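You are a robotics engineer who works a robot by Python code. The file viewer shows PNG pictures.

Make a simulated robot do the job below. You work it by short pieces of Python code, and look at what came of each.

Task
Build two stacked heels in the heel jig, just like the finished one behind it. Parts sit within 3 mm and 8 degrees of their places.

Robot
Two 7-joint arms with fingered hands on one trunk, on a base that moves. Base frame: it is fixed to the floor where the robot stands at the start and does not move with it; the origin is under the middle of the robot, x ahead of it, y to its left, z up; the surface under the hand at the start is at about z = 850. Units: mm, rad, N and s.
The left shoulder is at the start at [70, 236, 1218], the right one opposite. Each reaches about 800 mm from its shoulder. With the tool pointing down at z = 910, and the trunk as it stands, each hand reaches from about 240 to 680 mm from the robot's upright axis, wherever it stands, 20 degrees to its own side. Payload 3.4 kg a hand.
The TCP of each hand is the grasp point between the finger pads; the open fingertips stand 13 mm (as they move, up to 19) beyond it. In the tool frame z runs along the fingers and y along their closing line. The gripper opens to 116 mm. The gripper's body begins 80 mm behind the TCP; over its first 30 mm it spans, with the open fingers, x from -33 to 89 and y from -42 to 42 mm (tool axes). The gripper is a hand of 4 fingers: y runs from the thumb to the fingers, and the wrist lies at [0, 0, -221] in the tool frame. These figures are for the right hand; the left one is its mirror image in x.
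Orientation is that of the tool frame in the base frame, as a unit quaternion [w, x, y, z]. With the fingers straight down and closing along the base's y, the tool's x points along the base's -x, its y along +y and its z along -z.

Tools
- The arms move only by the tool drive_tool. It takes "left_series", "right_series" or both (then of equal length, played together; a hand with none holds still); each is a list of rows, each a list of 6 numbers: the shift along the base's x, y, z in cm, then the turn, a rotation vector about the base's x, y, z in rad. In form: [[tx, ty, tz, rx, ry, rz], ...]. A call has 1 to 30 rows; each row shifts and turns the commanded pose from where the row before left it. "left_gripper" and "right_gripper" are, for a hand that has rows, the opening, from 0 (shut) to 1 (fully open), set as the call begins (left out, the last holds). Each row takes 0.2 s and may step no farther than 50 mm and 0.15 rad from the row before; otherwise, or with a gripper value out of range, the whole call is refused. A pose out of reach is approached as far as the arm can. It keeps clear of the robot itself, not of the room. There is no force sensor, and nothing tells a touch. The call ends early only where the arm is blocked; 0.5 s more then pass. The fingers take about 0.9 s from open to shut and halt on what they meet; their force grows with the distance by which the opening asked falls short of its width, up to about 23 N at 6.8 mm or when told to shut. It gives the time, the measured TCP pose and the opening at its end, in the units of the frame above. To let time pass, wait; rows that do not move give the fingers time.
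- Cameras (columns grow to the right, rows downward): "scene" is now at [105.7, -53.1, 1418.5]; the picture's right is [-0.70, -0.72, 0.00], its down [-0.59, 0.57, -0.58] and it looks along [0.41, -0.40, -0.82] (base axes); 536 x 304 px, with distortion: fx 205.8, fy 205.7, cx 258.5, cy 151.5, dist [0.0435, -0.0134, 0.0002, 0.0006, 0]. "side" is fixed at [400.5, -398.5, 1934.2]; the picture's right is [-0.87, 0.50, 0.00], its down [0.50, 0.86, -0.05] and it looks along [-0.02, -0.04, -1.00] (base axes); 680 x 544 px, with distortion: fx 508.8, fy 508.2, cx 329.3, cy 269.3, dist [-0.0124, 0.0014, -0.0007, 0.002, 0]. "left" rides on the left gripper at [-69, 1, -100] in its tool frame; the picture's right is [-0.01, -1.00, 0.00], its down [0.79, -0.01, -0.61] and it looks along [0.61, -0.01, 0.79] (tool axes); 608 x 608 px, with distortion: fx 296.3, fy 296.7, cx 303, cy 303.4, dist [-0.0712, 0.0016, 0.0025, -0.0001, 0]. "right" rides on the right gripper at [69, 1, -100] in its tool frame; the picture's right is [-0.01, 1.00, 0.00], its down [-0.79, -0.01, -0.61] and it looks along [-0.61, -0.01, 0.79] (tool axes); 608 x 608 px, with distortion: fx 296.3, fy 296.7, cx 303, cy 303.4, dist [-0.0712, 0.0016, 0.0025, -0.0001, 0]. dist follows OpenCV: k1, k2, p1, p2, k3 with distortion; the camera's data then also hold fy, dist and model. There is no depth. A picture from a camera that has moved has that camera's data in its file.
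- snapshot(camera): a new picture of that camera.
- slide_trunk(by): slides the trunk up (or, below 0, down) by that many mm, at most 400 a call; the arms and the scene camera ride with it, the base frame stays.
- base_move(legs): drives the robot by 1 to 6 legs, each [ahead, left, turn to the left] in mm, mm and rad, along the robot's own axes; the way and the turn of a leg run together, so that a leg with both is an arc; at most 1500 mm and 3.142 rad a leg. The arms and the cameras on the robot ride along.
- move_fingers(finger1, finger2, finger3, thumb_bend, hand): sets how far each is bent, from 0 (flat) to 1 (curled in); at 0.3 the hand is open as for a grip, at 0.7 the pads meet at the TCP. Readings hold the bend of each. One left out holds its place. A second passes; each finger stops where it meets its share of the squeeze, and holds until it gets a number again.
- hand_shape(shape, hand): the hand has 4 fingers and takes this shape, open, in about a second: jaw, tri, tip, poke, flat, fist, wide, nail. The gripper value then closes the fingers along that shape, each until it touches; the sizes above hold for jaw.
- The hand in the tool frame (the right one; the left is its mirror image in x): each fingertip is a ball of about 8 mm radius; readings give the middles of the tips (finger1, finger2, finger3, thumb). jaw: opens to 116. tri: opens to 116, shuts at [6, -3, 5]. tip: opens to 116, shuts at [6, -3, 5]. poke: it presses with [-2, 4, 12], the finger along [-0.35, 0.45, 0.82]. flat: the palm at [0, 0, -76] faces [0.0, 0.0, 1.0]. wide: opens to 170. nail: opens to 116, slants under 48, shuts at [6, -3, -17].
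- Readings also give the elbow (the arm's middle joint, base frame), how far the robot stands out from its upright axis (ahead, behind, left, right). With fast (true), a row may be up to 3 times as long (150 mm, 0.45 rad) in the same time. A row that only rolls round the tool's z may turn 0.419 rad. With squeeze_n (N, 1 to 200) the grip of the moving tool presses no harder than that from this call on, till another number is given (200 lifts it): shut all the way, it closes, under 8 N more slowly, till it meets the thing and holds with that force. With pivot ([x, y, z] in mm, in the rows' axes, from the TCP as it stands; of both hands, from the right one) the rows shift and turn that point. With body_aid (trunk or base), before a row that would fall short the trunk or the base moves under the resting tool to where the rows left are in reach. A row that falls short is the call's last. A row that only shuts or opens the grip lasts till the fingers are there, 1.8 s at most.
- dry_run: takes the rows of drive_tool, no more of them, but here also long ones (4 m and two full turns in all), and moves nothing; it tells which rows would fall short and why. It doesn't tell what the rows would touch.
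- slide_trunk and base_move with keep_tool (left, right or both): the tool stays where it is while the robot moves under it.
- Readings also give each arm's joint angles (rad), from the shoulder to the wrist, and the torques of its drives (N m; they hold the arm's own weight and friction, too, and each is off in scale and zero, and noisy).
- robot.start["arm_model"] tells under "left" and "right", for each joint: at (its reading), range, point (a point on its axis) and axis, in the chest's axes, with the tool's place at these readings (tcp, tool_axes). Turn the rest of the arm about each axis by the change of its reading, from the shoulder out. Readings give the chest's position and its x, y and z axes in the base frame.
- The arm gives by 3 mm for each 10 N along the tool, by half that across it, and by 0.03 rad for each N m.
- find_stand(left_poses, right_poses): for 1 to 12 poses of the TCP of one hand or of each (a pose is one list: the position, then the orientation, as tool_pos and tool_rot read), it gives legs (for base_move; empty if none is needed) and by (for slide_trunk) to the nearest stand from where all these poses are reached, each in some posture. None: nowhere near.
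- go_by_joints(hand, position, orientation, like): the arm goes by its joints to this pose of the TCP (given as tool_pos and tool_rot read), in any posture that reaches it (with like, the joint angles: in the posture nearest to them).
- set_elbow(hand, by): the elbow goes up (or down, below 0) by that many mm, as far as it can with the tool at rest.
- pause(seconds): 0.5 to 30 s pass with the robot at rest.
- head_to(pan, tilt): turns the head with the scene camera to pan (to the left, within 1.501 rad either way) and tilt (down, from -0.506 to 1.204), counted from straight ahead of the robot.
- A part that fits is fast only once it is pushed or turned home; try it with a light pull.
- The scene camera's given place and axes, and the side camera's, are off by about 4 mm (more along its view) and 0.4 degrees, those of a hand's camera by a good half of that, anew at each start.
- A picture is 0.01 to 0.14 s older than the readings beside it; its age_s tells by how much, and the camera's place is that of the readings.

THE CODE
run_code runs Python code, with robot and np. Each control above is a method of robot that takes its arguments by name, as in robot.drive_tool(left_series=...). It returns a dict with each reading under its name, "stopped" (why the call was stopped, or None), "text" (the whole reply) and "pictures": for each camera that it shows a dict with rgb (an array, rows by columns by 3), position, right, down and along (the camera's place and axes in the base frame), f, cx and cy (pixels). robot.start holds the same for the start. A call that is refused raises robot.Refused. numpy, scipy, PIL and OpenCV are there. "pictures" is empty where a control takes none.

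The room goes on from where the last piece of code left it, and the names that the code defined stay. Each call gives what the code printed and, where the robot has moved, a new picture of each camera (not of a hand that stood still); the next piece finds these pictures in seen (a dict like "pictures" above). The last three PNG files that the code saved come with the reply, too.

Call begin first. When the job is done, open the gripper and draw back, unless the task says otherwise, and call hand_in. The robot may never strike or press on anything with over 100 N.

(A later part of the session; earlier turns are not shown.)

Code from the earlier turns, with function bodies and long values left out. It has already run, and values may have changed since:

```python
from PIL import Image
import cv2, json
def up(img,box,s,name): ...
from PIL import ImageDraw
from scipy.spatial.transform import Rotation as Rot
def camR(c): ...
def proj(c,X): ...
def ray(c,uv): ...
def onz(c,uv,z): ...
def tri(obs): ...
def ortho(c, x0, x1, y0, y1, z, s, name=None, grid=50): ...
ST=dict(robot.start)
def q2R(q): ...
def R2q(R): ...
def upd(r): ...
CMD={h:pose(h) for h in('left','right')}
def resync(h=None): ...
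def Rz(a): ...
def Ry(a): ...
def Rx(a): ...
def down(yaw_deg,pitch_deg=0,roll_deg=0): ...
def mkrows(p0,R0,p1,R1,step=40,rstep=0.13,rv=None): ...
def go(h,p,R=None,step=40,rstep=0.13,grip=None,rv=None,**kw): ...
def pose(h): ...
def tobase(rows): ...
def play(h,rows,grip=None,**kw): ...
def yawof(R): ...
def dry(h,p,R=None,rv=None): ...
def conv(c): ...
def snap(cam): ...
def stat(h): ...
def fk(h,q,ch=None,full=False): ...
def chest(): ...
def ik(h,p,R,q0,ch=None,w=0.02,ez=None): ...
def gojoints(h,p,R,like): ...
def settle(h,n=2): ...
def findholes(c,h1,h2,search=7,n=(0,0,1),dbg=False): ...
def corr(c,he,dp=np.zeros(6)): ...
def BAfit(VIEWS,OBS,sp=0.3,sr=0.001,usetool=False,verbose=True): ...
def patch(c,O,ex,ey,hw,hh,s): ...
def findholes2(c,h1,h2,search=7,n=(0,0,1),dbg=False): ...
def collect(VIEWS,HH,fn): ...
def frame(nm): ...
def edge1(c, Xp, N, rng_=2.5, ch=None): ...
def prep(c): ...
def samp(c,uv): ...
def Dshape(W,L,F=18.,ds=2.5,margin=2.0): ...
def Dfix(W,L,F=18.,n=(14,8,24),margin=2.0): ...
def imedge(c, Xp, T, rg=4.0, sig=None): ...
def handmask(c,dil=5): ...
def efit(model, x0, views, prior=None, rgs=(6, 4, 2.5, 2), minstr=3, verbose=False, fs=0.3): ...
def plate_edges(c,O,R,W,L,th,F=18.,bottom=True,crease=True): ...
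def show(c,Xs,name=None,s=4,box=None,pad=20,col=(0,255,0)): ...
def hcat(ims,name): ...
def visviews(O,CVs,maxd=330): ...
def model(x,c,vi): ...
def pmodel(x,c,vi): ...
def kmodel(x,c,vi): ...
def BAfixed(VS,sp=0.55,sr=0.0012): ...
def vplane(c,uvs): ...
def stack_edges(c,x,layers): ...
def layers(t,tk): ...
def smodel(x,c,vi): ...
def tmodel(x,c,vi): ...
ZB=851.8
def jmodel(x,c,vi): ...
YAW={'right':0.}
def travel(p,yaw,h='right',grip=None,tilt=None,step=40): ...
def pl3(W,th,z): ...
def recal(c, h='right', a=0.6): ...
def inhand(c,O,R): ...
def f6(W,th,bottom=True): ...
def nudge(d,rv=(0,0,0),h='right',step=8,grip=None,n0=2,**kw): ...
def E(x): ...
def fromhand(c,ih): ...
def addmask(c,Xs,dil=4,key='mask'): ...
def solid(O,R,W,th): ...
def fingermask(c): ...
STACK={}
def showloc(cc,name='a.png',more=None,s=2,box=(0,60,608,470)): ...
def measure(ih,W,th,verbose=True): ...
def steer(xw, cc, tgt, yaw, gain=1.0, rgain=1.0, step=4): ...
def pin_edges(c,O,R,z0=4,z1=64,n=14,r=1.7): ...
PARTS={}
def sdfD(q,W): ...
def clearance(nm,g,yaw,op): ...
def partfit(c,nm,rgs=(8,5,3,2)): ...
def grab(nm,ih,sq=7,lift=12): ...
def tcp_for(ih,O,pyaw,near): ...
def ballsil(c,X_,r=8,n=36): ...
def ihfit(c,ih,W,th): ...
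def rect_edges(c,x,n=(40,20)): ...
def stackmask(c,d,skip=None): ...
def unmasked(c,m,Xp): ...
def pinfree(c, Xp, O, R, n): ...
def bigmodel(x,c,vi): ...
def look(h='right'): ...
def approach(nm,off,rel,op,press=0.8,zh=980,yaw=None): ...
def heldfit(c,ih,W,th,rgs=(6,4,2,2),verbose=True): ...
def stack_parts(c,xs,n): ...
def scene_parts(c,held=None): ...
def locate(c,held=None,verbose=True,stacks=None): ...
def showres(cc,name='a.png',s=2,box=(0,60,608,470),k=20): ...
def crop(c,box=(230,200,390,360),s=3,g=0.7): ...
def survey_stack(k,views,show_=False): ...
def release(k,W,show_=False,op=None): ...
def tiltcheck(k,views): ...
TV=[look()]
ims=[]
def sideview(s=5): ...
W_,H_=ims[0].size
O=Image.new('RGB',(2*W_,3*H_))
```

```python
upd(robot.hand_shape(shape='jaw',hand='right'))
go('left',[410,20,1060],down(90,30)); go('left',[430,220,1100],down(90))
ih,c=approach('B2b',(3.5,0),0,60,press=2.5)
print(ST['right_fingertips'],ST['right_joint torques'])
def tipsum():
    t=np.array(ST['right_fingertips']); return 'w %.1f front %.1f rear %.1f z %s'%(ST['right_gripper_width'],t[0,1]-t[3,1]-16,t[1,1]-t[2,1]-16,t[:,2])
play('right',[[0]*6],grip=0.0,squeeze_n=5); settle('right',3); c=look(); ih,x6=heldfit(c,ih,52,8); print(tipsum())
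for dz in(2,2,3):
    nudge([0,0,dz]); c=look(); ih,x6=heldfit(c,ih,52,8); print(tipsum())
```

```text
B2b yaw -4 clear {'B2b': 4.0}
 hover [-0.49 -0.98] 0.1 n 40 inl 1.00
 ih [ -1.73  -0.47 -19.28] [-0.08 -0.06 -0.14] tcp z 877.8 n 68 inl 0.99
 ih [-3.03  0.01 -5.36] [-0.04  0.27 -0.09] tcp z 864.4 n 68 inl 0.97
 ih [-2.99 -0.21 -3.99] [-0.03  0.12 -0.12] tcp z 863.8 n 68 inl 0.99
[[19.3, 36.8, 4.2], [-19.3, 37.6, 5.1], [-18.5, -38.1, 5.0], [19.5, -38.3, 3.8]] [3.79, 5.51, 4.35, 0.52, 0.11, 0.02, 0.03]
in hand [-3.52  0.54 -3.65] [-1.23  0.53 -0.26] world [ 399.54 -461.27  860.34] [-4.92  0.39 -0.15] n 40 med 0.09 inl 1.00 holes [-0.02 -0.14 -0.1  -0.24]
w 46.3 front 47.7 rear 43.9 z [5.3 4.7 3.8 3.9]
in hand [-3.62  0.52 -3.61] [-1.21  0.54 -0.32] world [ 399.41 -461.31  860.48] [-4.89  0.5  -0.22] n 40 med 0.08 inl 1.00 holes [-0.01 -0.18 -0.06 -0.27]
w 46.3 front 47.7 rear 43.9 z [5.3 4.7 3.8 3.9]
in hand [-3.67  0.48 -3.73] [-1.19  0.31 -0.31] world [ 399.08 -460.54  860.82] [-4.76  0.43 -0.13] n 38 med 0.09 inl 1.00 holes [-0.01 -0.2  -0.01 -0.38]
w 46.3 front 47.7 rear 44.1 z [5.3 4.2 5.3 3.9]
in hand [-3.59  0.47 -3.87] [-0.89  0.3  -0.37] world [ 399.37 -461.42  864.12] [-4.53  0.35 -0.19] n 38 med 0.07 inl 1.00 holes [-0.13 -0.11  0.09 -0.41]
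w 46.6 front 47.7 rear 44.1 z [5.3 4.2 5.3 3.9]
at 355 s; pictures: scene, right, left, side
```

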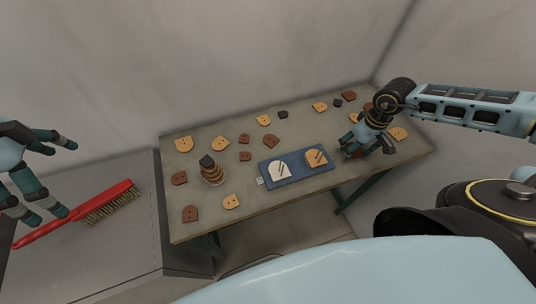

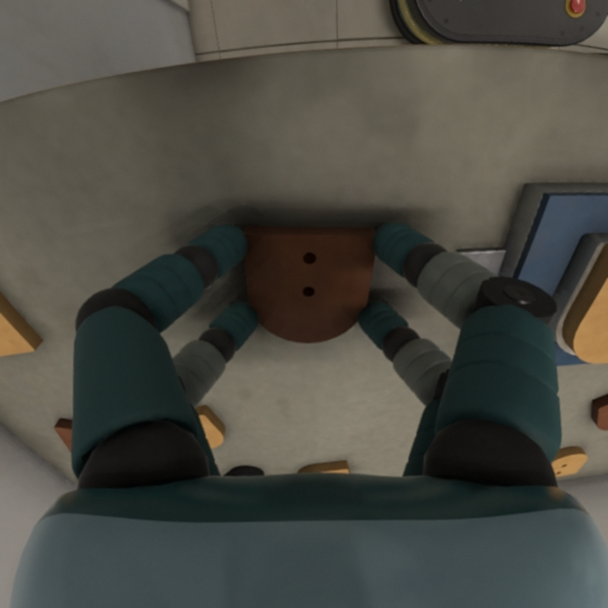

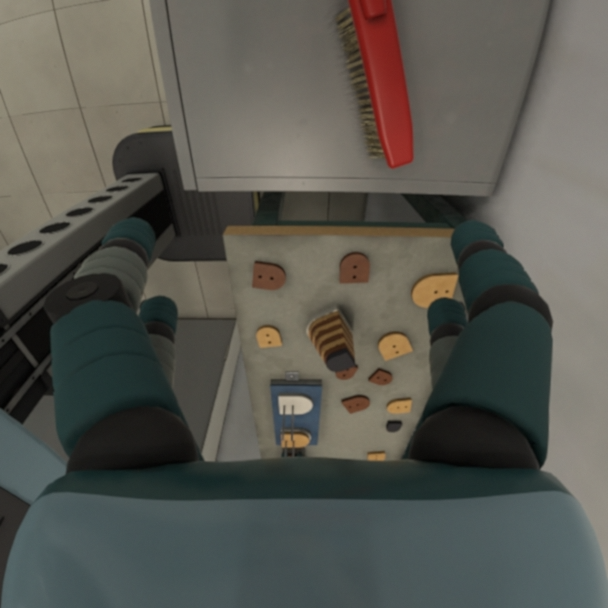

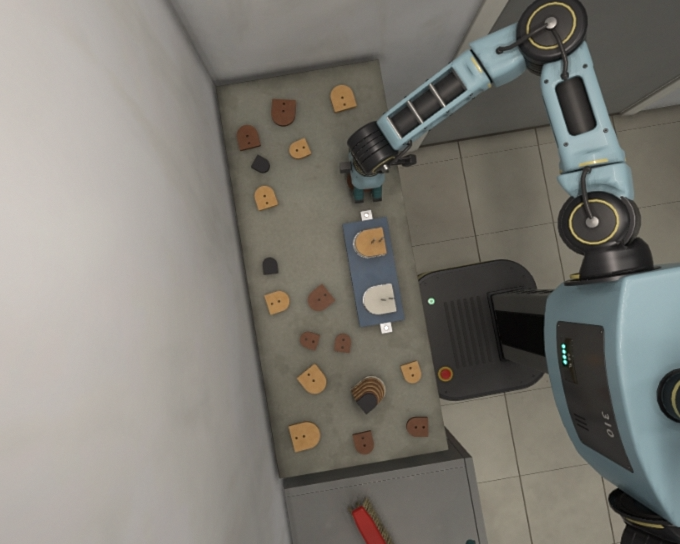

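```python
nudge([0,0,3]); z=CMD['right'][0][2]
travel([430,-462,z],YAW['right'],step=15); travel([500,-455,z],YAW['right'],step=20)
def rep(W):
    global ih
    c=look(); ih,x6=heldfit(c,ih,W,8,verbose=False); print('t',ST['t'],ih[0],ih[1],tipsum()); return x6
rep(52)
for y in(120,0,200,0):
    travel([500,-455,z],y); settle('right'); x6=rep(52)
    if ih[0][2]<-5: break
```

```text
t 357.7 [-3.48  0.46 -4.19] [-1.05  0.07 -0.16] w 46.6 front 47.7 rear 44.1 z [5.3 4.2 5.3 3.9]
t 362.3 [-3.53  0.28 -4.63] [-0.7  -0.55  0.26] w 46.5 front 47.0 rear 43.4 z [4.7 4.8 5.3 3.9]
t 367.2 [-3.7  -0.07 -7.86] [-1.02 -8.15  0.41] w 40.9 front 35.1 rear 43.8 z [4.2 4.6 5.3 3.9]
at 368 s; pictures: scene, right, side
```

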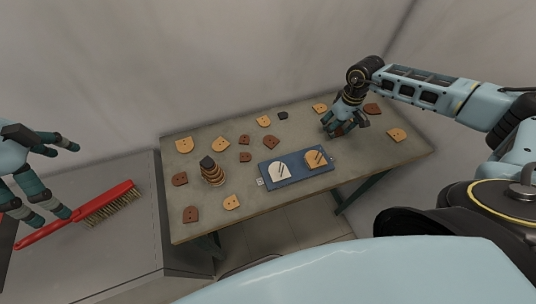

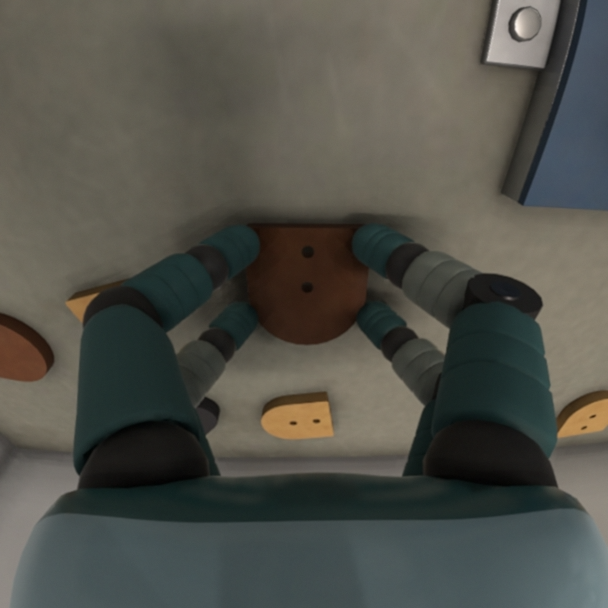

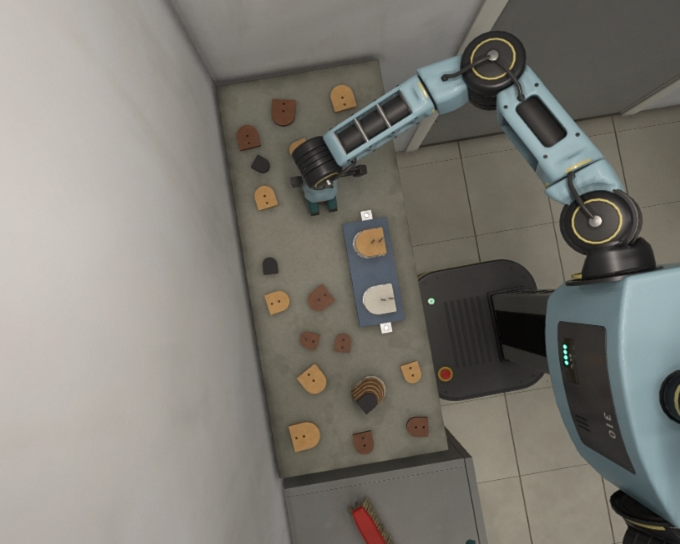

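```python
def setdown(nm,op,dz):
    nudge([0,0,-dz],step=3); play('right',[[0]*6],grip=op/116); settle('right',2); c=look(); pp=PARTS[nm]
    x0=fromhand(c,ih); m=pl3(pp['W'],pp['th'],ZB+pp['th']); x,info=efit(m,x0[[0,1,3]],[c],rgs=(10,6,3,2)); pp['x']=x; print('down at',x[:2],np.degrees(x[2]),'inl %.2f'%info['inl'])
setdown('B2b',62,1.5)
def trial(nm,off,rel,op,press,sq,grip=0.0,yaws=(120,0,150,0)):
    global ih
    W=PARTS[nm]['W']
    ih,c=approach(nm,off,rel,op,press=press,zh=885)
    play('right',[[0]*6],grip=grip/116,squeeze_n=sq); settle('right',4); rep(W)
    nudge([0,0,press+7],step=3); x6=rep(W); p=CMD['right'][0].copy(); y0=YAW['right']
    for y in yaws:
        if ih[0][2]<-6: break
        travel(p,y0+y); settle('right'); x6=rep(W)
    return x6
x6=trial('B2b',(3.5,0),0,60,1.5,2)
```

```text
down at [ 495.31 -453.3 ] -1.4276199067052997 inl 0.81
B2b yaw -1 clear {'B2b': 4.0}
 hover [ 0.85 -0.48] 0.2 n 68 inl 0.97
 ih [ -2.17  -0.26 -19.39] [-0.24  0.08 -0.11] tcp z 878.2 n 68 inl 1.00
 ih [-3.87 -0.86 -6.54] [ 0.24 -0.02  0.05] tcp z 865.0 n 68 inl 0.99
 ih [-3.58 -0.32 -4.06] [ 0.22  0.07 -0.01] tcp z 863.5 n 68 inl 1.00
t 378.6 [-4.01  0.34 -3.51] [-1.44  0.26 -0.3 ] w 48.1 front 48.1 rear 46.4 z [3.6 4.  3.5 3.6]
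t 379.7 [-4.11  0.35 -3.46] [-1.44  0.19 -0.7 ] w 48.1 front 48.9 rear 46.4 z [4.7 4.  3.5 3.6]
t 384.1 [-4.1   0.32 -3.62] [-1.27  0.11 -0.31] w 48.1 front 48.9 rear 46.4 z [4.7 4.  3.5 3.6]
t 388.5 [-4.24  0.34 -3.78] [-1.49 -0.16 -0.48] w 48.1 front 48.9 rear 46.4 z [4.7 4.  3.5 3.6]
t 393.7 [-4.22  0.32 -4.08] [-1.55 -0.49 -0.22] w 48.1 front 48.9 rear 46.4 z [4.7 4.  3.5 3.6]
t 398.9 [-4.29  0.27 -4.44] [-1.51 -1.02 -0.27] w 47.7 front 48.9 rear 46.4 z [4.7 4.  3.5 3.6]
at 399 s; pictures: scene, right, side
```

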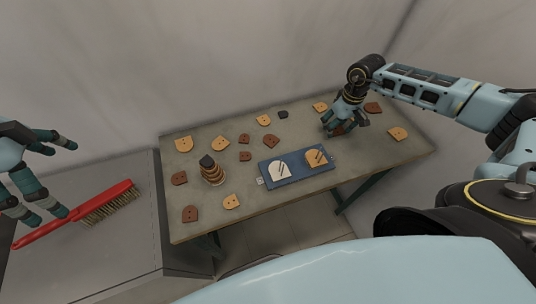

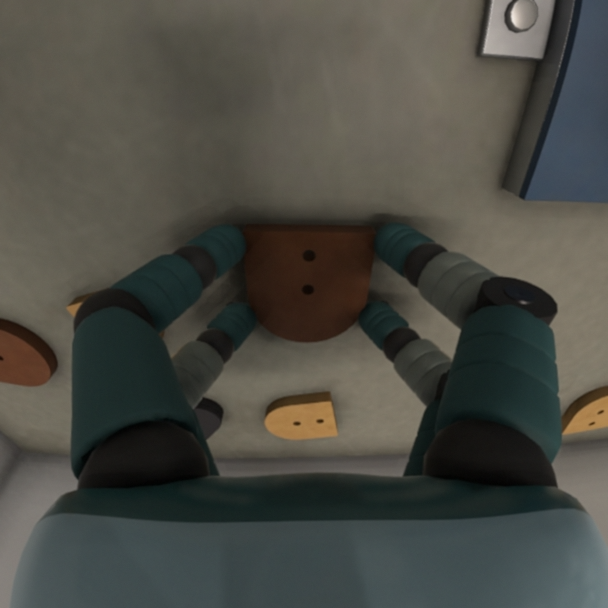

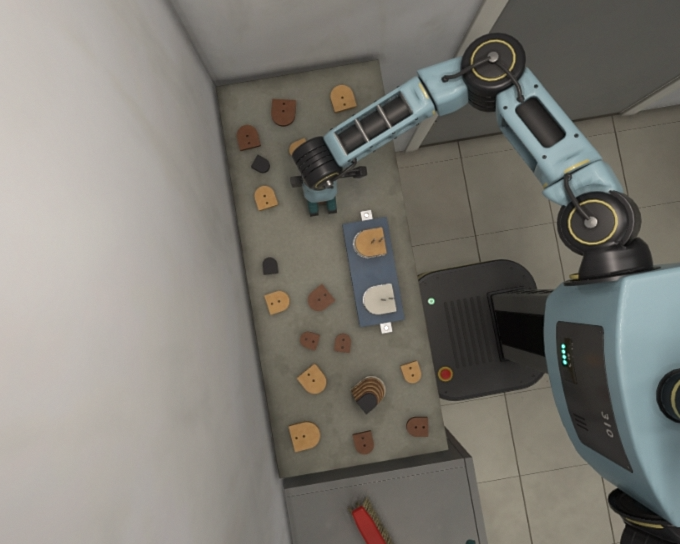

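```python
setdown('B2b',62,5)
def trial2(nm,px,op,press,sq,pair='rear',yaws=(120,0,150,0),b=0.7):
    global ih
    W=PARTS[nm]['W']
    ih,c=approach(nm,(px-19 if pair=='rear' else px+19,0),0,op,press=press,zh=885)
    play('right',[[0]*6],squeeze_n=sq)
    upd(robot.move_fingers(hand='right',**({'finger2':b,'finger3':b} if pair=='rear' else {'finger1':b,'thumb_bend':b}))); settle('right',3); rep(W); print(ST['right_bend'])
    nudge([0,0,press+7],step=3); x6=rep(W); p=CMD['right'][0].copy(); y0=YAW['right']
    for y in yaws:
        if x6[2]<862: break
        travel(p,y0+y); settle('right'); x6=rep(W)
    return x6
x6=trial2('B2b',8,60,1.5,3)
```

```text
down at [ 495.07 -453.07] -2.9094204466870557 inl 0.78
B2b yaw -3 clear {'B2b': 4.0}
 hover [1.13 0.72] -0.1 n 68 inl 0.97
 ih [ 12.22  -0.71 -19.38] [-0.02 -0.16 -0.21] tcp z 878.8 n 68 inl 0.99
 ih [11.49  0.59 -7.05] [-0.03  0.33  0.02] tcp z 866.5 n 68 inl 0.97
 ih [11.1  -1.26 -4.08] [0.04 0.03 0.01] tcp z 862.5 n 68 inl 0.99
t 408.4 [10.71 -1.26 -4.05] [-0.03  0.54 -0.02] w 60.2 front 59.1 rear 59.6 z [4.7 4.9 5.3 3.7]
[0.5, 0.49, 0.49, 0.49]
t 409.5 [10.48  0.14 -9.61] [0.02 0.4  0.15] w 61.0 front 60.0 rear 59.6 z [4.8 4.9 5.3 3.7]
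at 410 s; pictures: scene, right, side
```

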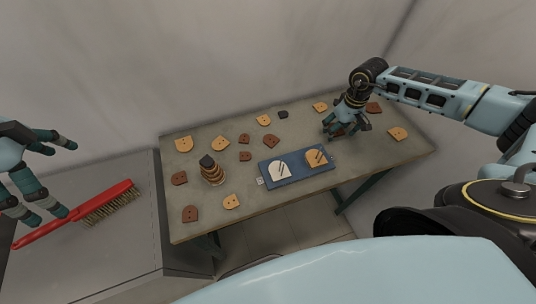

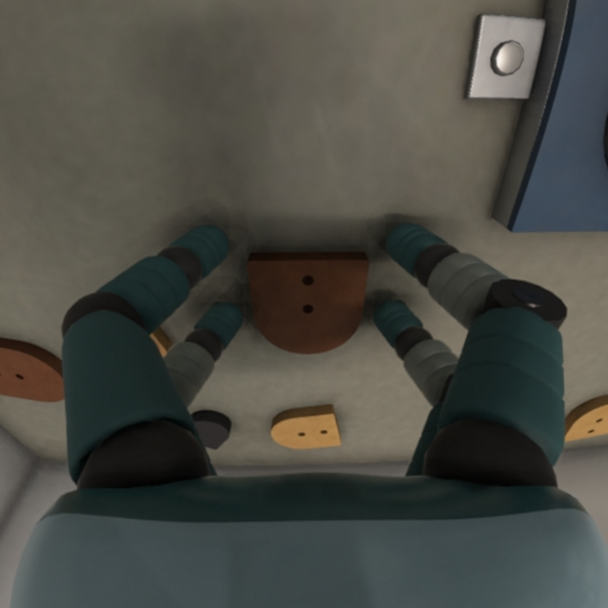

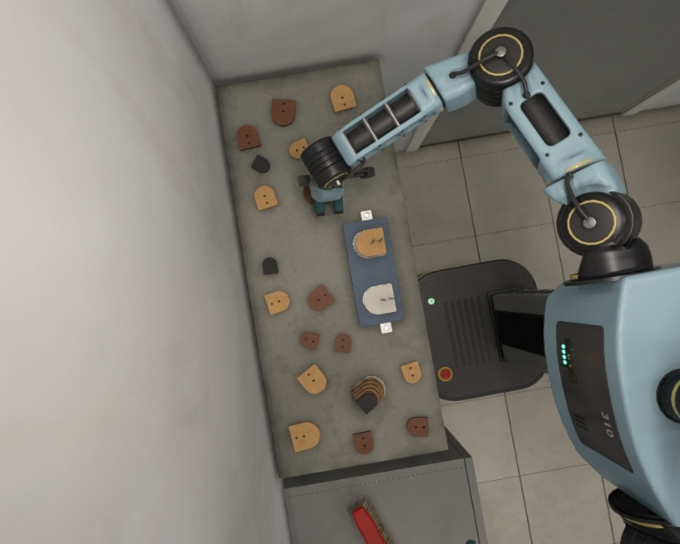

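```python
def trial3(nm,px,op,press,sq,grip,pair='rear',yaws=(120,0,150,0)):
    global ih
    W=PARTS[nm]['W']
    ih,c=approach(nm,(px-19 if pair=='rear' else px+19,0),0,op,press=press,zh=885)
    play('right',[[0]*6],squeeze_n=sq,grip=grip/116); settle('right',4); rep(W)
    nudge([0,0,press+7],step=3); x6=rep(W); p=CMD['right'][0].copy(); y0=YAW['right']
    for y in yaws:
        if x6[2]<862: break
        travel(p,y0+y); settle('right'); x6=rep(W)
    return x6
x6=trial3('B2b',8,60,1.0,3,44)
```

```text
B2b yaw -3 clear {'B2b': 4.0}
 hover [-1.35 -1.24] -0.1 n 68 inl 0.84
 ih [ 11.45  -1.63 -20.3 ] [ 0.    0.16 -0.2 ] tcp z 878.0 n 68 inl 1.00
 ih [11.49  0.23 -6.09] [-0.05  0.15 -0.11] tcp z 865.7 n 68 inl 0.97
 ih [10.83 -0.4  -4.4 ] [-0.    0.05  0.15] tcp z 863.1 n 68 inl 0.97
t 417.4 [10.41  0.04 -4.06] [-0.12  0.57 -0.08] w 45.3 front 43.7 rear 48.2 z [4.  4.6 5.2 4.2]
t 419.0 [10.44  4.68 -6.96] [ 0.13  0.58 -8.12] w 42.5 front 43.7 rear 38.5 z [4.  4.6 3.8 4.2]
t 423.5 [2.74 3.94 5.42] [  1.4   12.49 -15.62] w 44.2 front 43.7 rear 43.8 z [4.  5.4 5.2 4.2]
t 428.2 [5.3  1.99 2.77] [10.67  9.92 -0.05] w 43.7 front 43.7 rear 43.7 z [4.  4.8 5.2 4.2]
t 433.5 [5.49 5.13 2.64] [13.04 15.78 -7.08] w 44.4 front 43.7 rear 43.4 z [4.  4.2 5.2 4.2]
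t 438.7 [ 15.29   0.96 -12.83] [18.79  0.63  2.44] w 43.8 front 43.7 rear 44.3 z [4.  4.7 5.2 4.2]
at 439 s; pictures: scene, right, side
```

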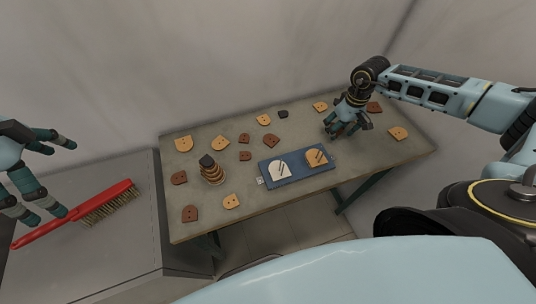

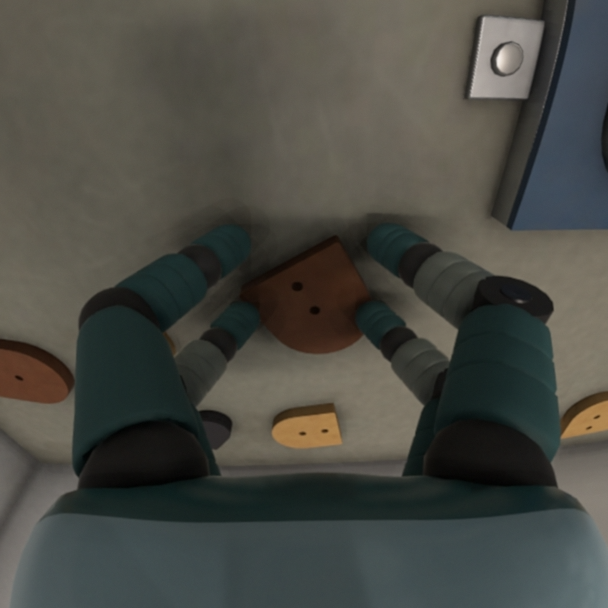

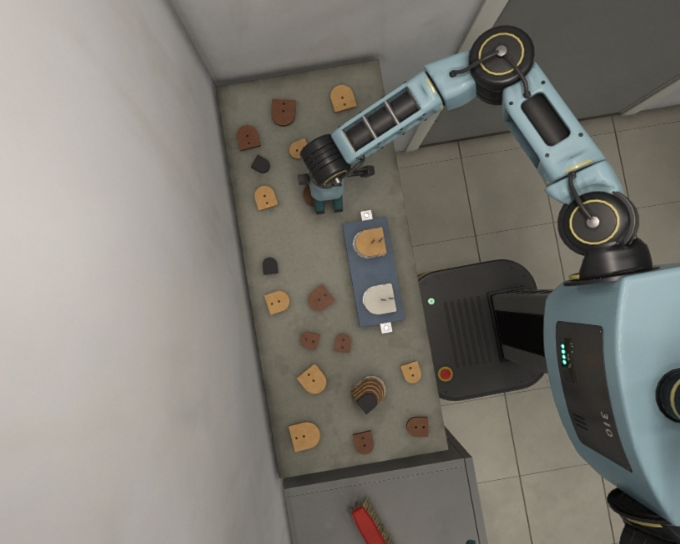

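```python
def refind(c,nm,around=None,rad=30):
    pp=PARTS[nm]; zt=ZB+pp['th']; cen=np.r_[(pp['x'][:2] if around is None else around),zt]; s=2
    im,A,B=patch(c,cen,[1,0,0],[0,1,0],rad+45,rad+45,s)
    if pp['W']==31: seg=(im.mean(2)<0.6*np.median(im.mean(2)))&(abs(im[...,0]-im[...,1])<8)&(im[...,0]>=0)
    else: seg=(im[...,0]>1.32*im[...,2])&(im[...,0]>1.17*im[...,1])
    seg=seg.astype(np.float32)-0.5; best=None
    for a in np.radians(np.arange(0,360,4)):
        P_,_=Dfix(pp['W'],pp['W']+5,margin=0); k=np.zeros((100*s+1,100*s+1),np.uint8)
        cv2.fillConvexPoly(k,cv2.convexHull(((P_@Rz(a).T)[:,:2]*s+50*s).round().astype(np.int32)),1)
        k=2.0*k-cv2.dilate(k,np.ones((9,9),np.uint8))
        r=cv2.filter2D(seg,-1,k.astype(np.float32),borderType=cv2.BORDER_CONSTANT); r[np.hypot(A,B)>rad]=-1e9
        i,j=np.unravel_index(r.argmax(),r.shape)
        if best is None or r[i,j]>best[0]: best=(r[i,j],cen[0]+A[i,j],cen[1]+B[i,j],a)
    m=pl3(pp['W'],pp['th'],zt); x,info=efit(m,best[1:],[c],rgs=(7,5,3,2)); x[2]=(x[2]+np.pi)%(2*np.pi)-np.pi
    print('refind',nm,x[:2],'%.1f'%np.degrees(x[2]),'n',info['n'],'inl %.2f'%info['inl']); pp['x']=x; return info
def rep(W):
    global ih
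    c=look(); ih,x6=heldfit(c,ih,W,8,verbose=False); print('t',ST['t'],ih[0],ih[1],'z %.1f inl %.2f'%(x6[2],c['hf'][0]['inl']),tipsum())
    return x6,(c['hf'][0]['inl']>0.7 and x6[2]>862 and abs(ih[1][2])<4)
def trial3(nm,offx,op,press,sq,grip,yaws=(120,0,150,0),rel=0,offy=0):
    global ih
    W=PARTS[nm]['W']
    ih,c=approach(nm,(offx,offy),rel,op,press=press,zh=890)
    play('right',[[0]*6],squeeze_n=sq,grip=grip/116); settle('right',4); rep(W)
    nudge([0,0,press+7],step=3); x6,ok=rep(W); p=CMD['right'][0].copy(); y0=YAW['right']
    for y in yaws:
        if not ok: break
        travel(p,y0+y); settle('right'); x6,ok=rep(W)
    return x6
nudge([0,0,25],grip=60/116); c=look(); refind(c,'B2b')
x6=trial3('B2b',13+6+19,60,1.0,3,41)
```

```text
refind B2b [ 498.58 -454.18] 27.7 n 59 inl 0.98
B2b yaw 28 clear {'B2b': 4.5}
 hover [-0.21 -0.33] -0.4 n 40 inl 0.97
 ih [-37.35  -0.16 -18.76] [-0.   -0.08  0.12] tcp z 878.0 n 40 inl 0.97
 ih [-38.28  -0.06  -7.39] [ 0.14  0.23 -0.28] tcp z 867.1 n 40 inl 0.97
 ih [-37.52  -0.95  -3.47] [ 0.02  0.28 -0.09] tcp z 863.0 n 40 inl 0.97
t 446.9 [-37.96  -0.04  -3.67] [ 0.84  0.67 -0.19] z 859.5 inl 1.00 w 44.5 front 47.0 rear 35.8 z [3.7 2.9 3.7 4.1]
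t 448.0 [-37.9   -0.16  -4.71] [ 0.9  -1.55 -0.24] z 865.8 inl 1.00 w 44.4 front 47.2 rear 35.8 z [5.1 2.9 3.7 5.2]
t 452.6 [-38.07  -0.2   -4.93] [ 0.83 -2.15 -0.31] z 864.6 inl 1.00 w 44.2 front 46.2 rear 35.8 z [5.1 2.9 3.7 4.9]
t 457.1 [-38.2   -0.15  -5.37] [ 0.66 -3.28 -0.28] z 863.9 inl 1.00 w 44.2 front 46.2 rear 35.8 z [5.1 2.9 3.7 4.9]
t 462.3 [-38.45  -0.21  -5.76] [ 0.79 -4.46  0.18] z 863.5 inl 1.00 w 44.4 front 46.2 rear 35.8 z [5.1 2.9 3.7 4.9]
t 467.5 [-38.39  -0.17  -6.38] [ 0.59 -5.34 -0.11] z 862.6 inl 0.98 w 44.3 front 46.2 rear 35.8 z [5.1 2.9 3.7 4.9]
at 468 s; pictures: scene, right, side
```

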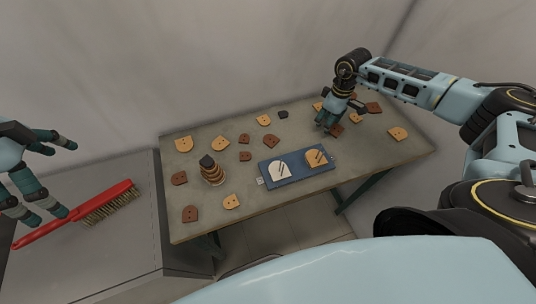

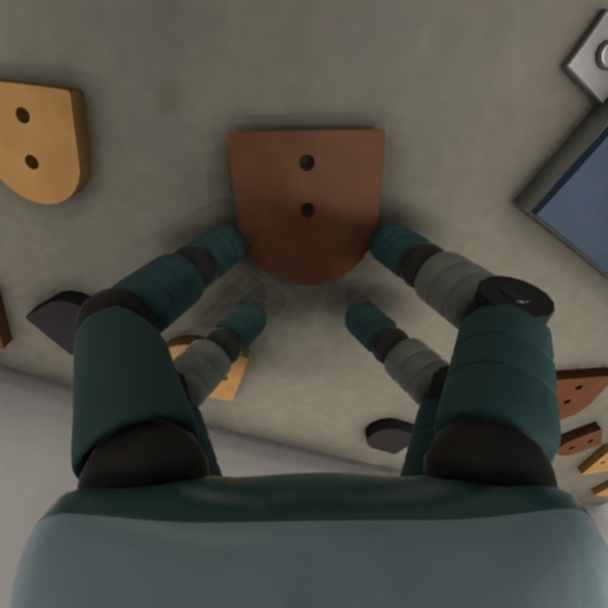

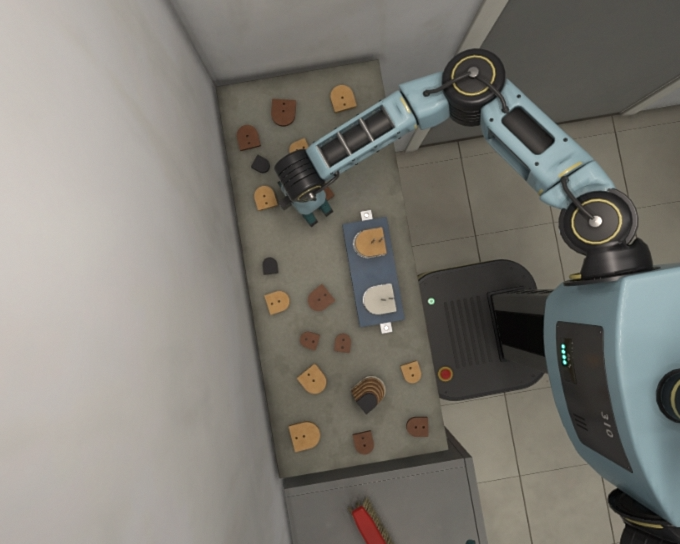

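```python
setdown('B2b',62,3)
def held_edges(c,O,R,W,th):
    P_,N_=Dfix(W,W+5,n=(18,10,30)); Xp=O+P_@R.T; N=N_@R.T; T=np.cross(R[:,2],N)
    d=c['position']-Xp; d/=np.linalg.norm(d,axis=1,keepdims=True); fac=(d*N).sum(1)
    if W==31: return np.r_[Xp,Xp-(th-0.3)*R[:,2]],np.r_[T,T],np.r_[fac<0.02,fac>0.02]
    ok=(fac<0.03)|(fac>0.2)
    a=np.arange(14)*2*np.pi/14; C=np.c_[np.cos(a),np.sin(a),0*a]; Tc=np.c_[-np.sin(a),np.cos(a),0*a]
    Xh=np.r_[O+(C*RH+[-8,0,0])@R.T,O+(C*RH+[8,0,0])@R.T]
    return np.r_[Xp,Xh],np.r_[T,Tc@R.T,Tc@R.T],np.r_[ok,np.ones(28,bool)]
RH=2.35; HOLES=True
def heldfit(c,ih,W,th,rgs=(6,4,2,2),verbose=True):
    x0=fromhand(c,ih)
    def m(x,c_,vi):
        Xp,T,ok=held_edges(c_,x[:3],E(x),W,th)
        if W!=31 and not usehole: ok[-28:]=False
        return c_,Xp,T,ok
    usehole=False; x6,info=efit(m,x0,[c],rgs=rgs[:-1],prior=lambda x:np.r_[(x[:3]-x0[:3])/2,(x[3:]-x0[3:])/0.04]*0.15)
    usehole=HOLES; x6,info=efit(m,x6,[c],rgs=(1.5,1.5),prior=lambda x:np.r_[(x[:3]-x0[:3])/2,(x[3:]-x0[3:])/0.04]*0.15); ih=inhand(c,x6[:3],E(x6)); c['hf']=(info,m(x6,c,0),None)
    if verbose: print('in hand',ih[0],ih[1],'world',x6[:3],np.degrees(x6[3:]),'n',info['n'],'med %.2f inl %.2f'%(info['med'],info['inl']))
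    return ih,x6
def showheld(c,name='b.png'):
    e=dict(c); e['dbg']=(None,c['hf'][1],c['hf'][0]); showres(e,name,s=4,box=(200,100,420,340),k=30)
def pinch(nm,dx=4,sq=3,press=1.0,zh=980,op=None,lift=8,yaw=None):
    global ih
    pp=PARTS[nm]; W=pp['W']; px=-13+W/2+dx
    ih,c=approach(nm,(px+19,0),0,op or W+8,press=press,zh=zh,yaw=yaw)
    play('right',[[0]*6],squeeze_n=sq,grip=(W-11)/116); settle('right',3)
    c=look(); ih,x6=heldfit(c,ih,W,pp['th']); print(tipsum())
    nudge([0,0,press+lift],step=3); c=look(); ih,x6=heldfit(c,ih,W,pp['th']); print(tipsum())
    if not(c['hf'][0]['inl']>0.65 and x6[2]>ZB+pp['th']+3 and abs(ih[1][2])<3): raise RuntimeError('grip failed')
    return c,x6
c,x6=pinch('B2b',zh=890); showheld(c)
```

```text
down at [ 497.57 -453.36] 28.130036486614838 inl 0.95
B2b yaw 28 clear {'B2b': 4.2}
 hover [-0.18 -0.43] -0.2 n 40 inl 0.97
 ih [-35.88  -0.88 -19.38] [-0.39 -0.11  0.02] tcp z 879.2 n 40 inl 0.97
 ih [-35.41   0.41  -6.63] [ 0.41 -0.19 -0.1 ] tcp z 866.6 n 40 inl 1.00
 ih [-35.62   0.33  -3.66] [ 0.76 -0.08  0.08] tcp z 863.0 n 40 inl 0.97
in hand [-35.58   1.26  -3.97] [ 0.82  0.51 -1.03] world [ 496.86 -452.78  859.39] [28.44  0.66 -1.16] n 69 med 0.15 inl 0.83
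w 43.7 front 47.4 rear 34.9 z [4.1 3.8 3.8 5.1]
in hand [-35.85   1.16  -4.66] [ 0.57 -1.82  0.11] world [ 497.47 -452.48  866.2 ] [28.2  -1.71  0.09] n 70 med 0.16 inl 0.79
w 43.4 front 47.4 rear 34.1 z [4.1 3.8 3.8 5.1]
at 478 s; pictures: scene, side, b.png
```

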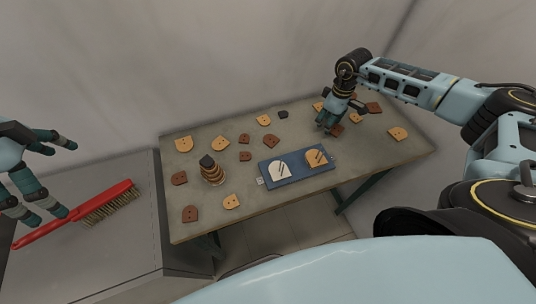

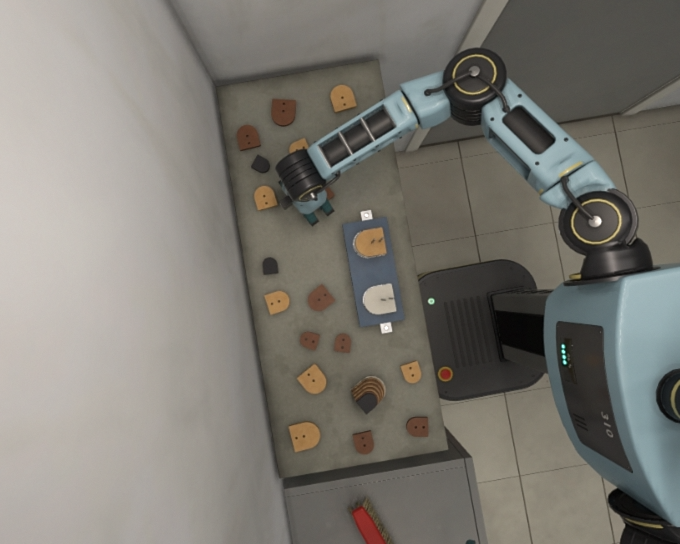

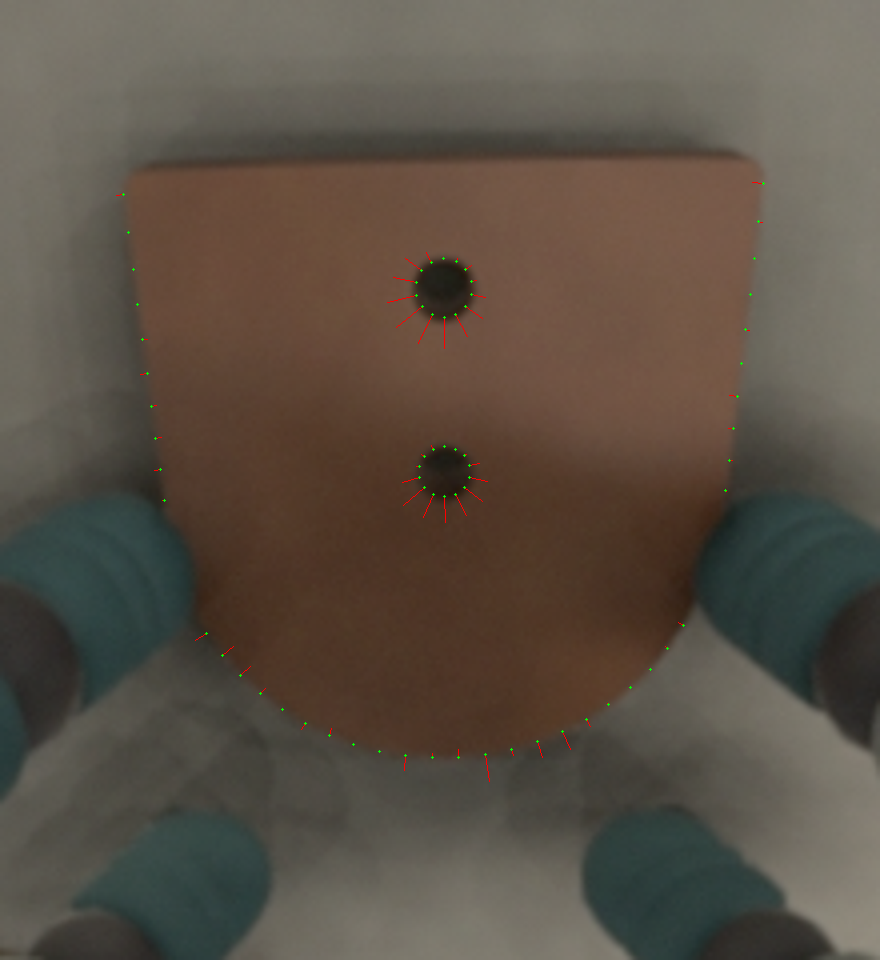

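```python
RH=2.53
def carry(nm,k,near=0,ztop=968):
    global ih
    pp=PARTS.pop(nm); W=pp['W']; th=pp['th']; HELD.update(nm=nm,pp=pp)
    xs=STACK[k][0]; p0=CMD['right'][0].copy()
    travel([p0[0],p0[1],978],YAW['right'],step=25)
    ihp=(ih[0],ih[1]); p,y,tl=tcp_for(ihp,[xs[0],xs[1],ztop],xs[3],near)
    travel([p[0],p[1],978],y,step=40,tilt=tl); travel(p,y,step=6,tilt=tl); settle('right')
    return measure2(W,th)
HELD={}
def measure2(W,th,verbose=True):
    global ih
    c=look(); ih,x6=heldfit(c,ih,W,th,rgs=(8,5,3,2),verbose=False)
    cc=locate(c,(x6[:3],E(x6),W,th),verbose=False); xw=fromhand(cc,ih)
    if verbose: print('t',ST['t'],'ih',ih[0].round(1),ih[1].round(1),'%.2f'%c['hf'][0]['inl'],'| world',xw[:3],np.degrees(xw[3:]).round(1),'| loc',cc['dbg'][2]['n'],'%.2f'%cc['dbg'][2]['inl'],(cc['position']-c['position']).round(1))
    if c['hf'][0]['inl']<0.5 or cc['dbg'][2]['inl']<0.6: showheld(c); showres(cc); raise RuntimeError('poor fit')
    return xw,cc
def align(k,W,th,xw,cc,zs=(960,956.5),tol=0.55):
    xs=STACK[k][0]
    for z in zs:
        steer(xw,cc,[xs[0],xs[1],z],xs[3],gain=0.8,rgain=0.9,step=4); xw,cc=measure2(W,th)
    for i in range(4):
        if np.hypot(*(xw[:2]-xs[:2]))<tol and abs(xw[3]-xs[3])<0.02 and abs(xw[4:]).max()<0.03: break
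        steer(xw,cc,[xs[0],xs[1],max(zs[-1]-0.5,xw[2]-0.4)],xs[3],gain=0.55,rgain=0.8); xw,cc=measure2(W,th)
    print('target',xs[:2],'err',xw[:2]-xs[:2])
    return xw,cc
xw,cc=carry('B2b','R'); xw,cc=align('R',52,8,xw,cc); showres(cc)
```

```text
t 482.0 ih [-35.6   1.2  -5.8] [ 0.7 -3.4  0.2] 0.94 | world [ 402.4  -323.77  967.7 ] [-0.2 -1.6 -0.1] | loc 160 0.94 [-0.1  0.4  1. ]
t 483.1 ih [-35.6   1.2  -5.8] [ 0.7 -3.4  0.5] 0.91 | world [ 402.89 -324.42  959.87] [-0.  -0.4  0.1] | loc 170 0.96 [-0.1 -0.2  0.3]
t 483.8 ih [-35.6   1.2  -5.8] [ 0.7 -3.5  0.4] 0.94 | world [ 403.8  -324.24  956.71] [-0.6  0.   0.2] | loc 175 0.94 [-0.   0.7  0. ]
t 484.5 ih [-35.6   1.2  -5.8] [ 0.7 -3.5  0.6] 0.97 | world [ 403.63 -324.18  956.7 ] [-0.6  0.   0.4] | loc 174 0.93 [-0.1  0.7  0. ]
target [ 403.15 -324.45] err [0.48 0.27]
at 485 s; pictures: scene, right, side, a.png
```

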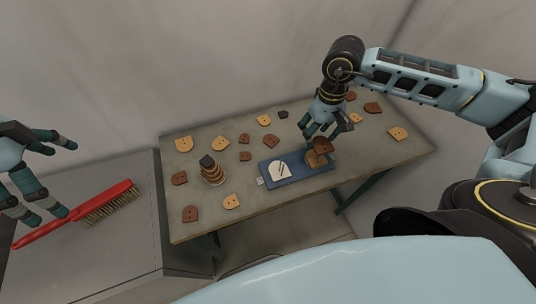

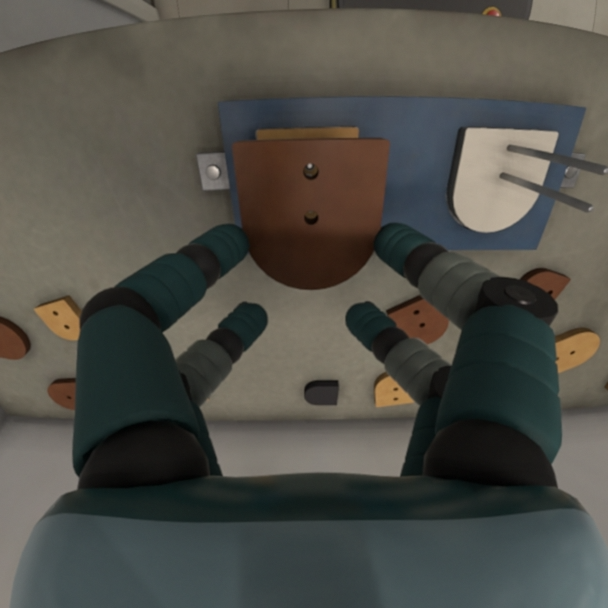

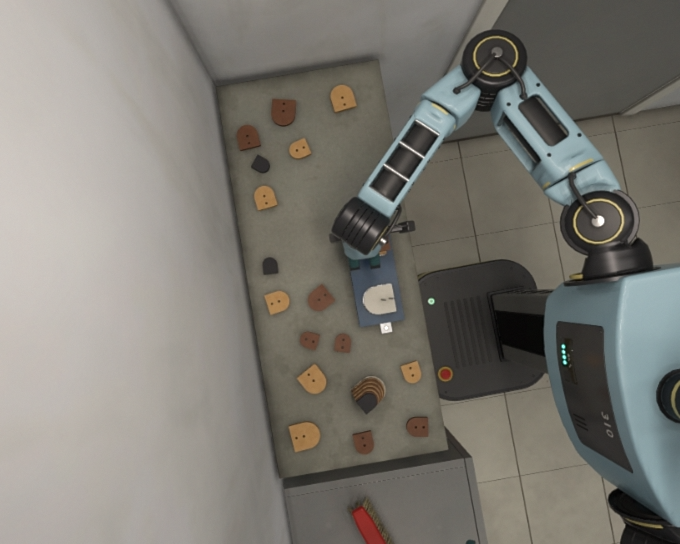

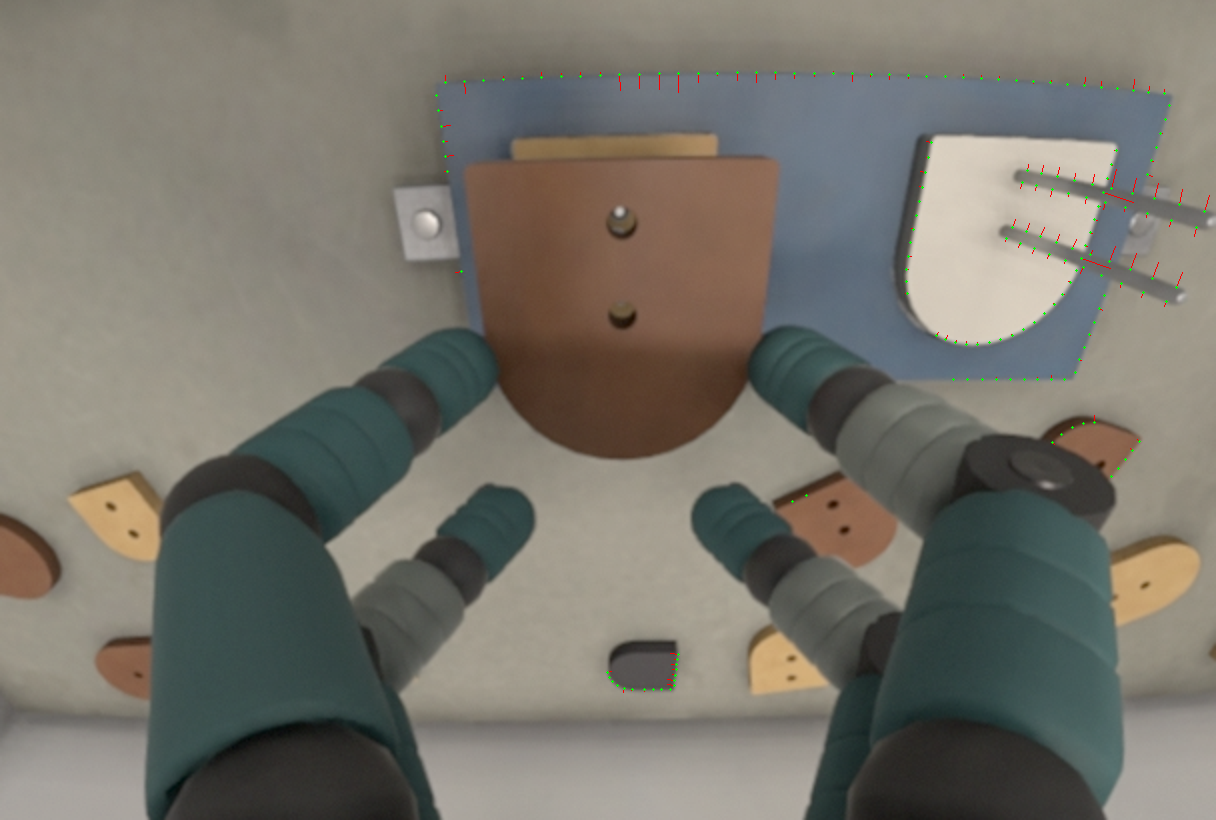

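```python
def insert(k,W,xw,cc):
    xs,n=STACK[k]; ims=[]; p0=ih[1][1]
    def cr(cc,xw):
        uv=proj(cc,xw[:3]).astype(int); return crop(cc,(uv[0]-22,uv[1]-45,uv[0]+22,uv[1]+45),4)
    for d in(3.5,3,4):
        e=xs[:2]-xw[:2]; z0=xw[2]; nudge([0.35*e[0],0.35*e[1],-d],step=2); xw,cc=measure2(W,8); ims.append(cr(cc,xw))
        if z0-xw[2]<0.35*d or abs(ih[1][1]-p0)>4: hcat(ims,'a.png'); raise RuntimeError('blocked at the pin tips?')
    seat=xs[2]+8*(n+1)
    zs=[z for z in np.linspace(xw[2],seat+3,int(np.ceil(max(xw[2]-seat-3,0)/20))+1)[1:]]+[seat+0.3]
    for z in zs:
        if z>xw[2]: continue
        e=xs[:2]-xw[:2]; rv=Rot.from_matrix(Rz(xs[3])@E(xw).T).as_rotvec()*0.5
        p=cc['tool'][0]; d=np.r_[0.6*e,z-xw[2]]-(Rot.from_rotvec(rv).as_matrix()@(xw[:3]-p)-(xw[:3]-p))
        nudge(d,rv,step=4); xw,cc=measure2(W,8)
        if abs(xw[2]-z)>2.5 or abs(xw[4:]).max()>0.09: hcat(ims,'a.png'); raise RuntimeError('odd slide')
    ims.append(cr(cc,xw)); hcat(ims,'a.png')
    return xw,cc
xw,cc=insert('R',52,xw,cc)
x=release('R',52,True)
```

```text
t 485.4 ih [-35.6   1.2  -5.8] [ 0.7 -3.5  0.5] 0.93 | world [ 403.65 -324.69  952.84] [-0.5  0.   0.3] | loc 176 0.96 [-0.2  1.   0.2]
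t 486.3 ih [-35.6   1.2  -5.8] [ 0.7 -3.5  0.4] 0.94 | world [ 402.8  -324.    950.61] [-0.6  0.   0.1] | loc 176 0.91 [-0.4  0.6  1. ]
t 487.4 ih [-35.6   1.1  -5.8] [ 0.7 -3.7  0.8] 0.97 | world [ 402.63 -324.74  945.79] [-0.6 -0.1  0.6] | loc 175 0.91 [0.2 0.  0. ]
t 488.9 ih [-35.8   1.2  -5.5] [ 0.7 -3.   0.7] 0.91 | world [ 403.5  -325.29  928.88] [-0.   0.8  0.1] | loc 179 0.97 [-0.2  0.2 -0. ]
t 490.6 ih [-37.2   1.1  -5.9] [ 0.3 -8.   1.2] 0.72 | world [ 401.59 -324.94  911.23] [-0.4 -4.6  0.4] | loc 160 0.94 [-0.4 -0.3  0.1]
t 492.0 ih [-35.8   1.3  -5.9] [ 0.8 -4.5 -0.7] 0.88 | world [ 403.46 -324.61  895.01] [ 0.   0.8 -1.9] | loc 114 0.95 [ 0.1 -0.5  0. ]
t 492.8 ih [-36.    1.2  -6. ] [ 0.3 -5.5  0.2] 0.78 | world [ 403.   -324.15  892.96] [-0.9 -0.4  0.2] | loc 111 0.94 [0.  1.2 0.5]
stack R 2 base [ 402.85 -324.73] -0.98 moved [-0.3  -0.28] | top layer [0.35 0.34] dz 0.11 yaw -0.19 inl 0.88
at 502 s; pictures: scene, right, side, a.png, b.png
```

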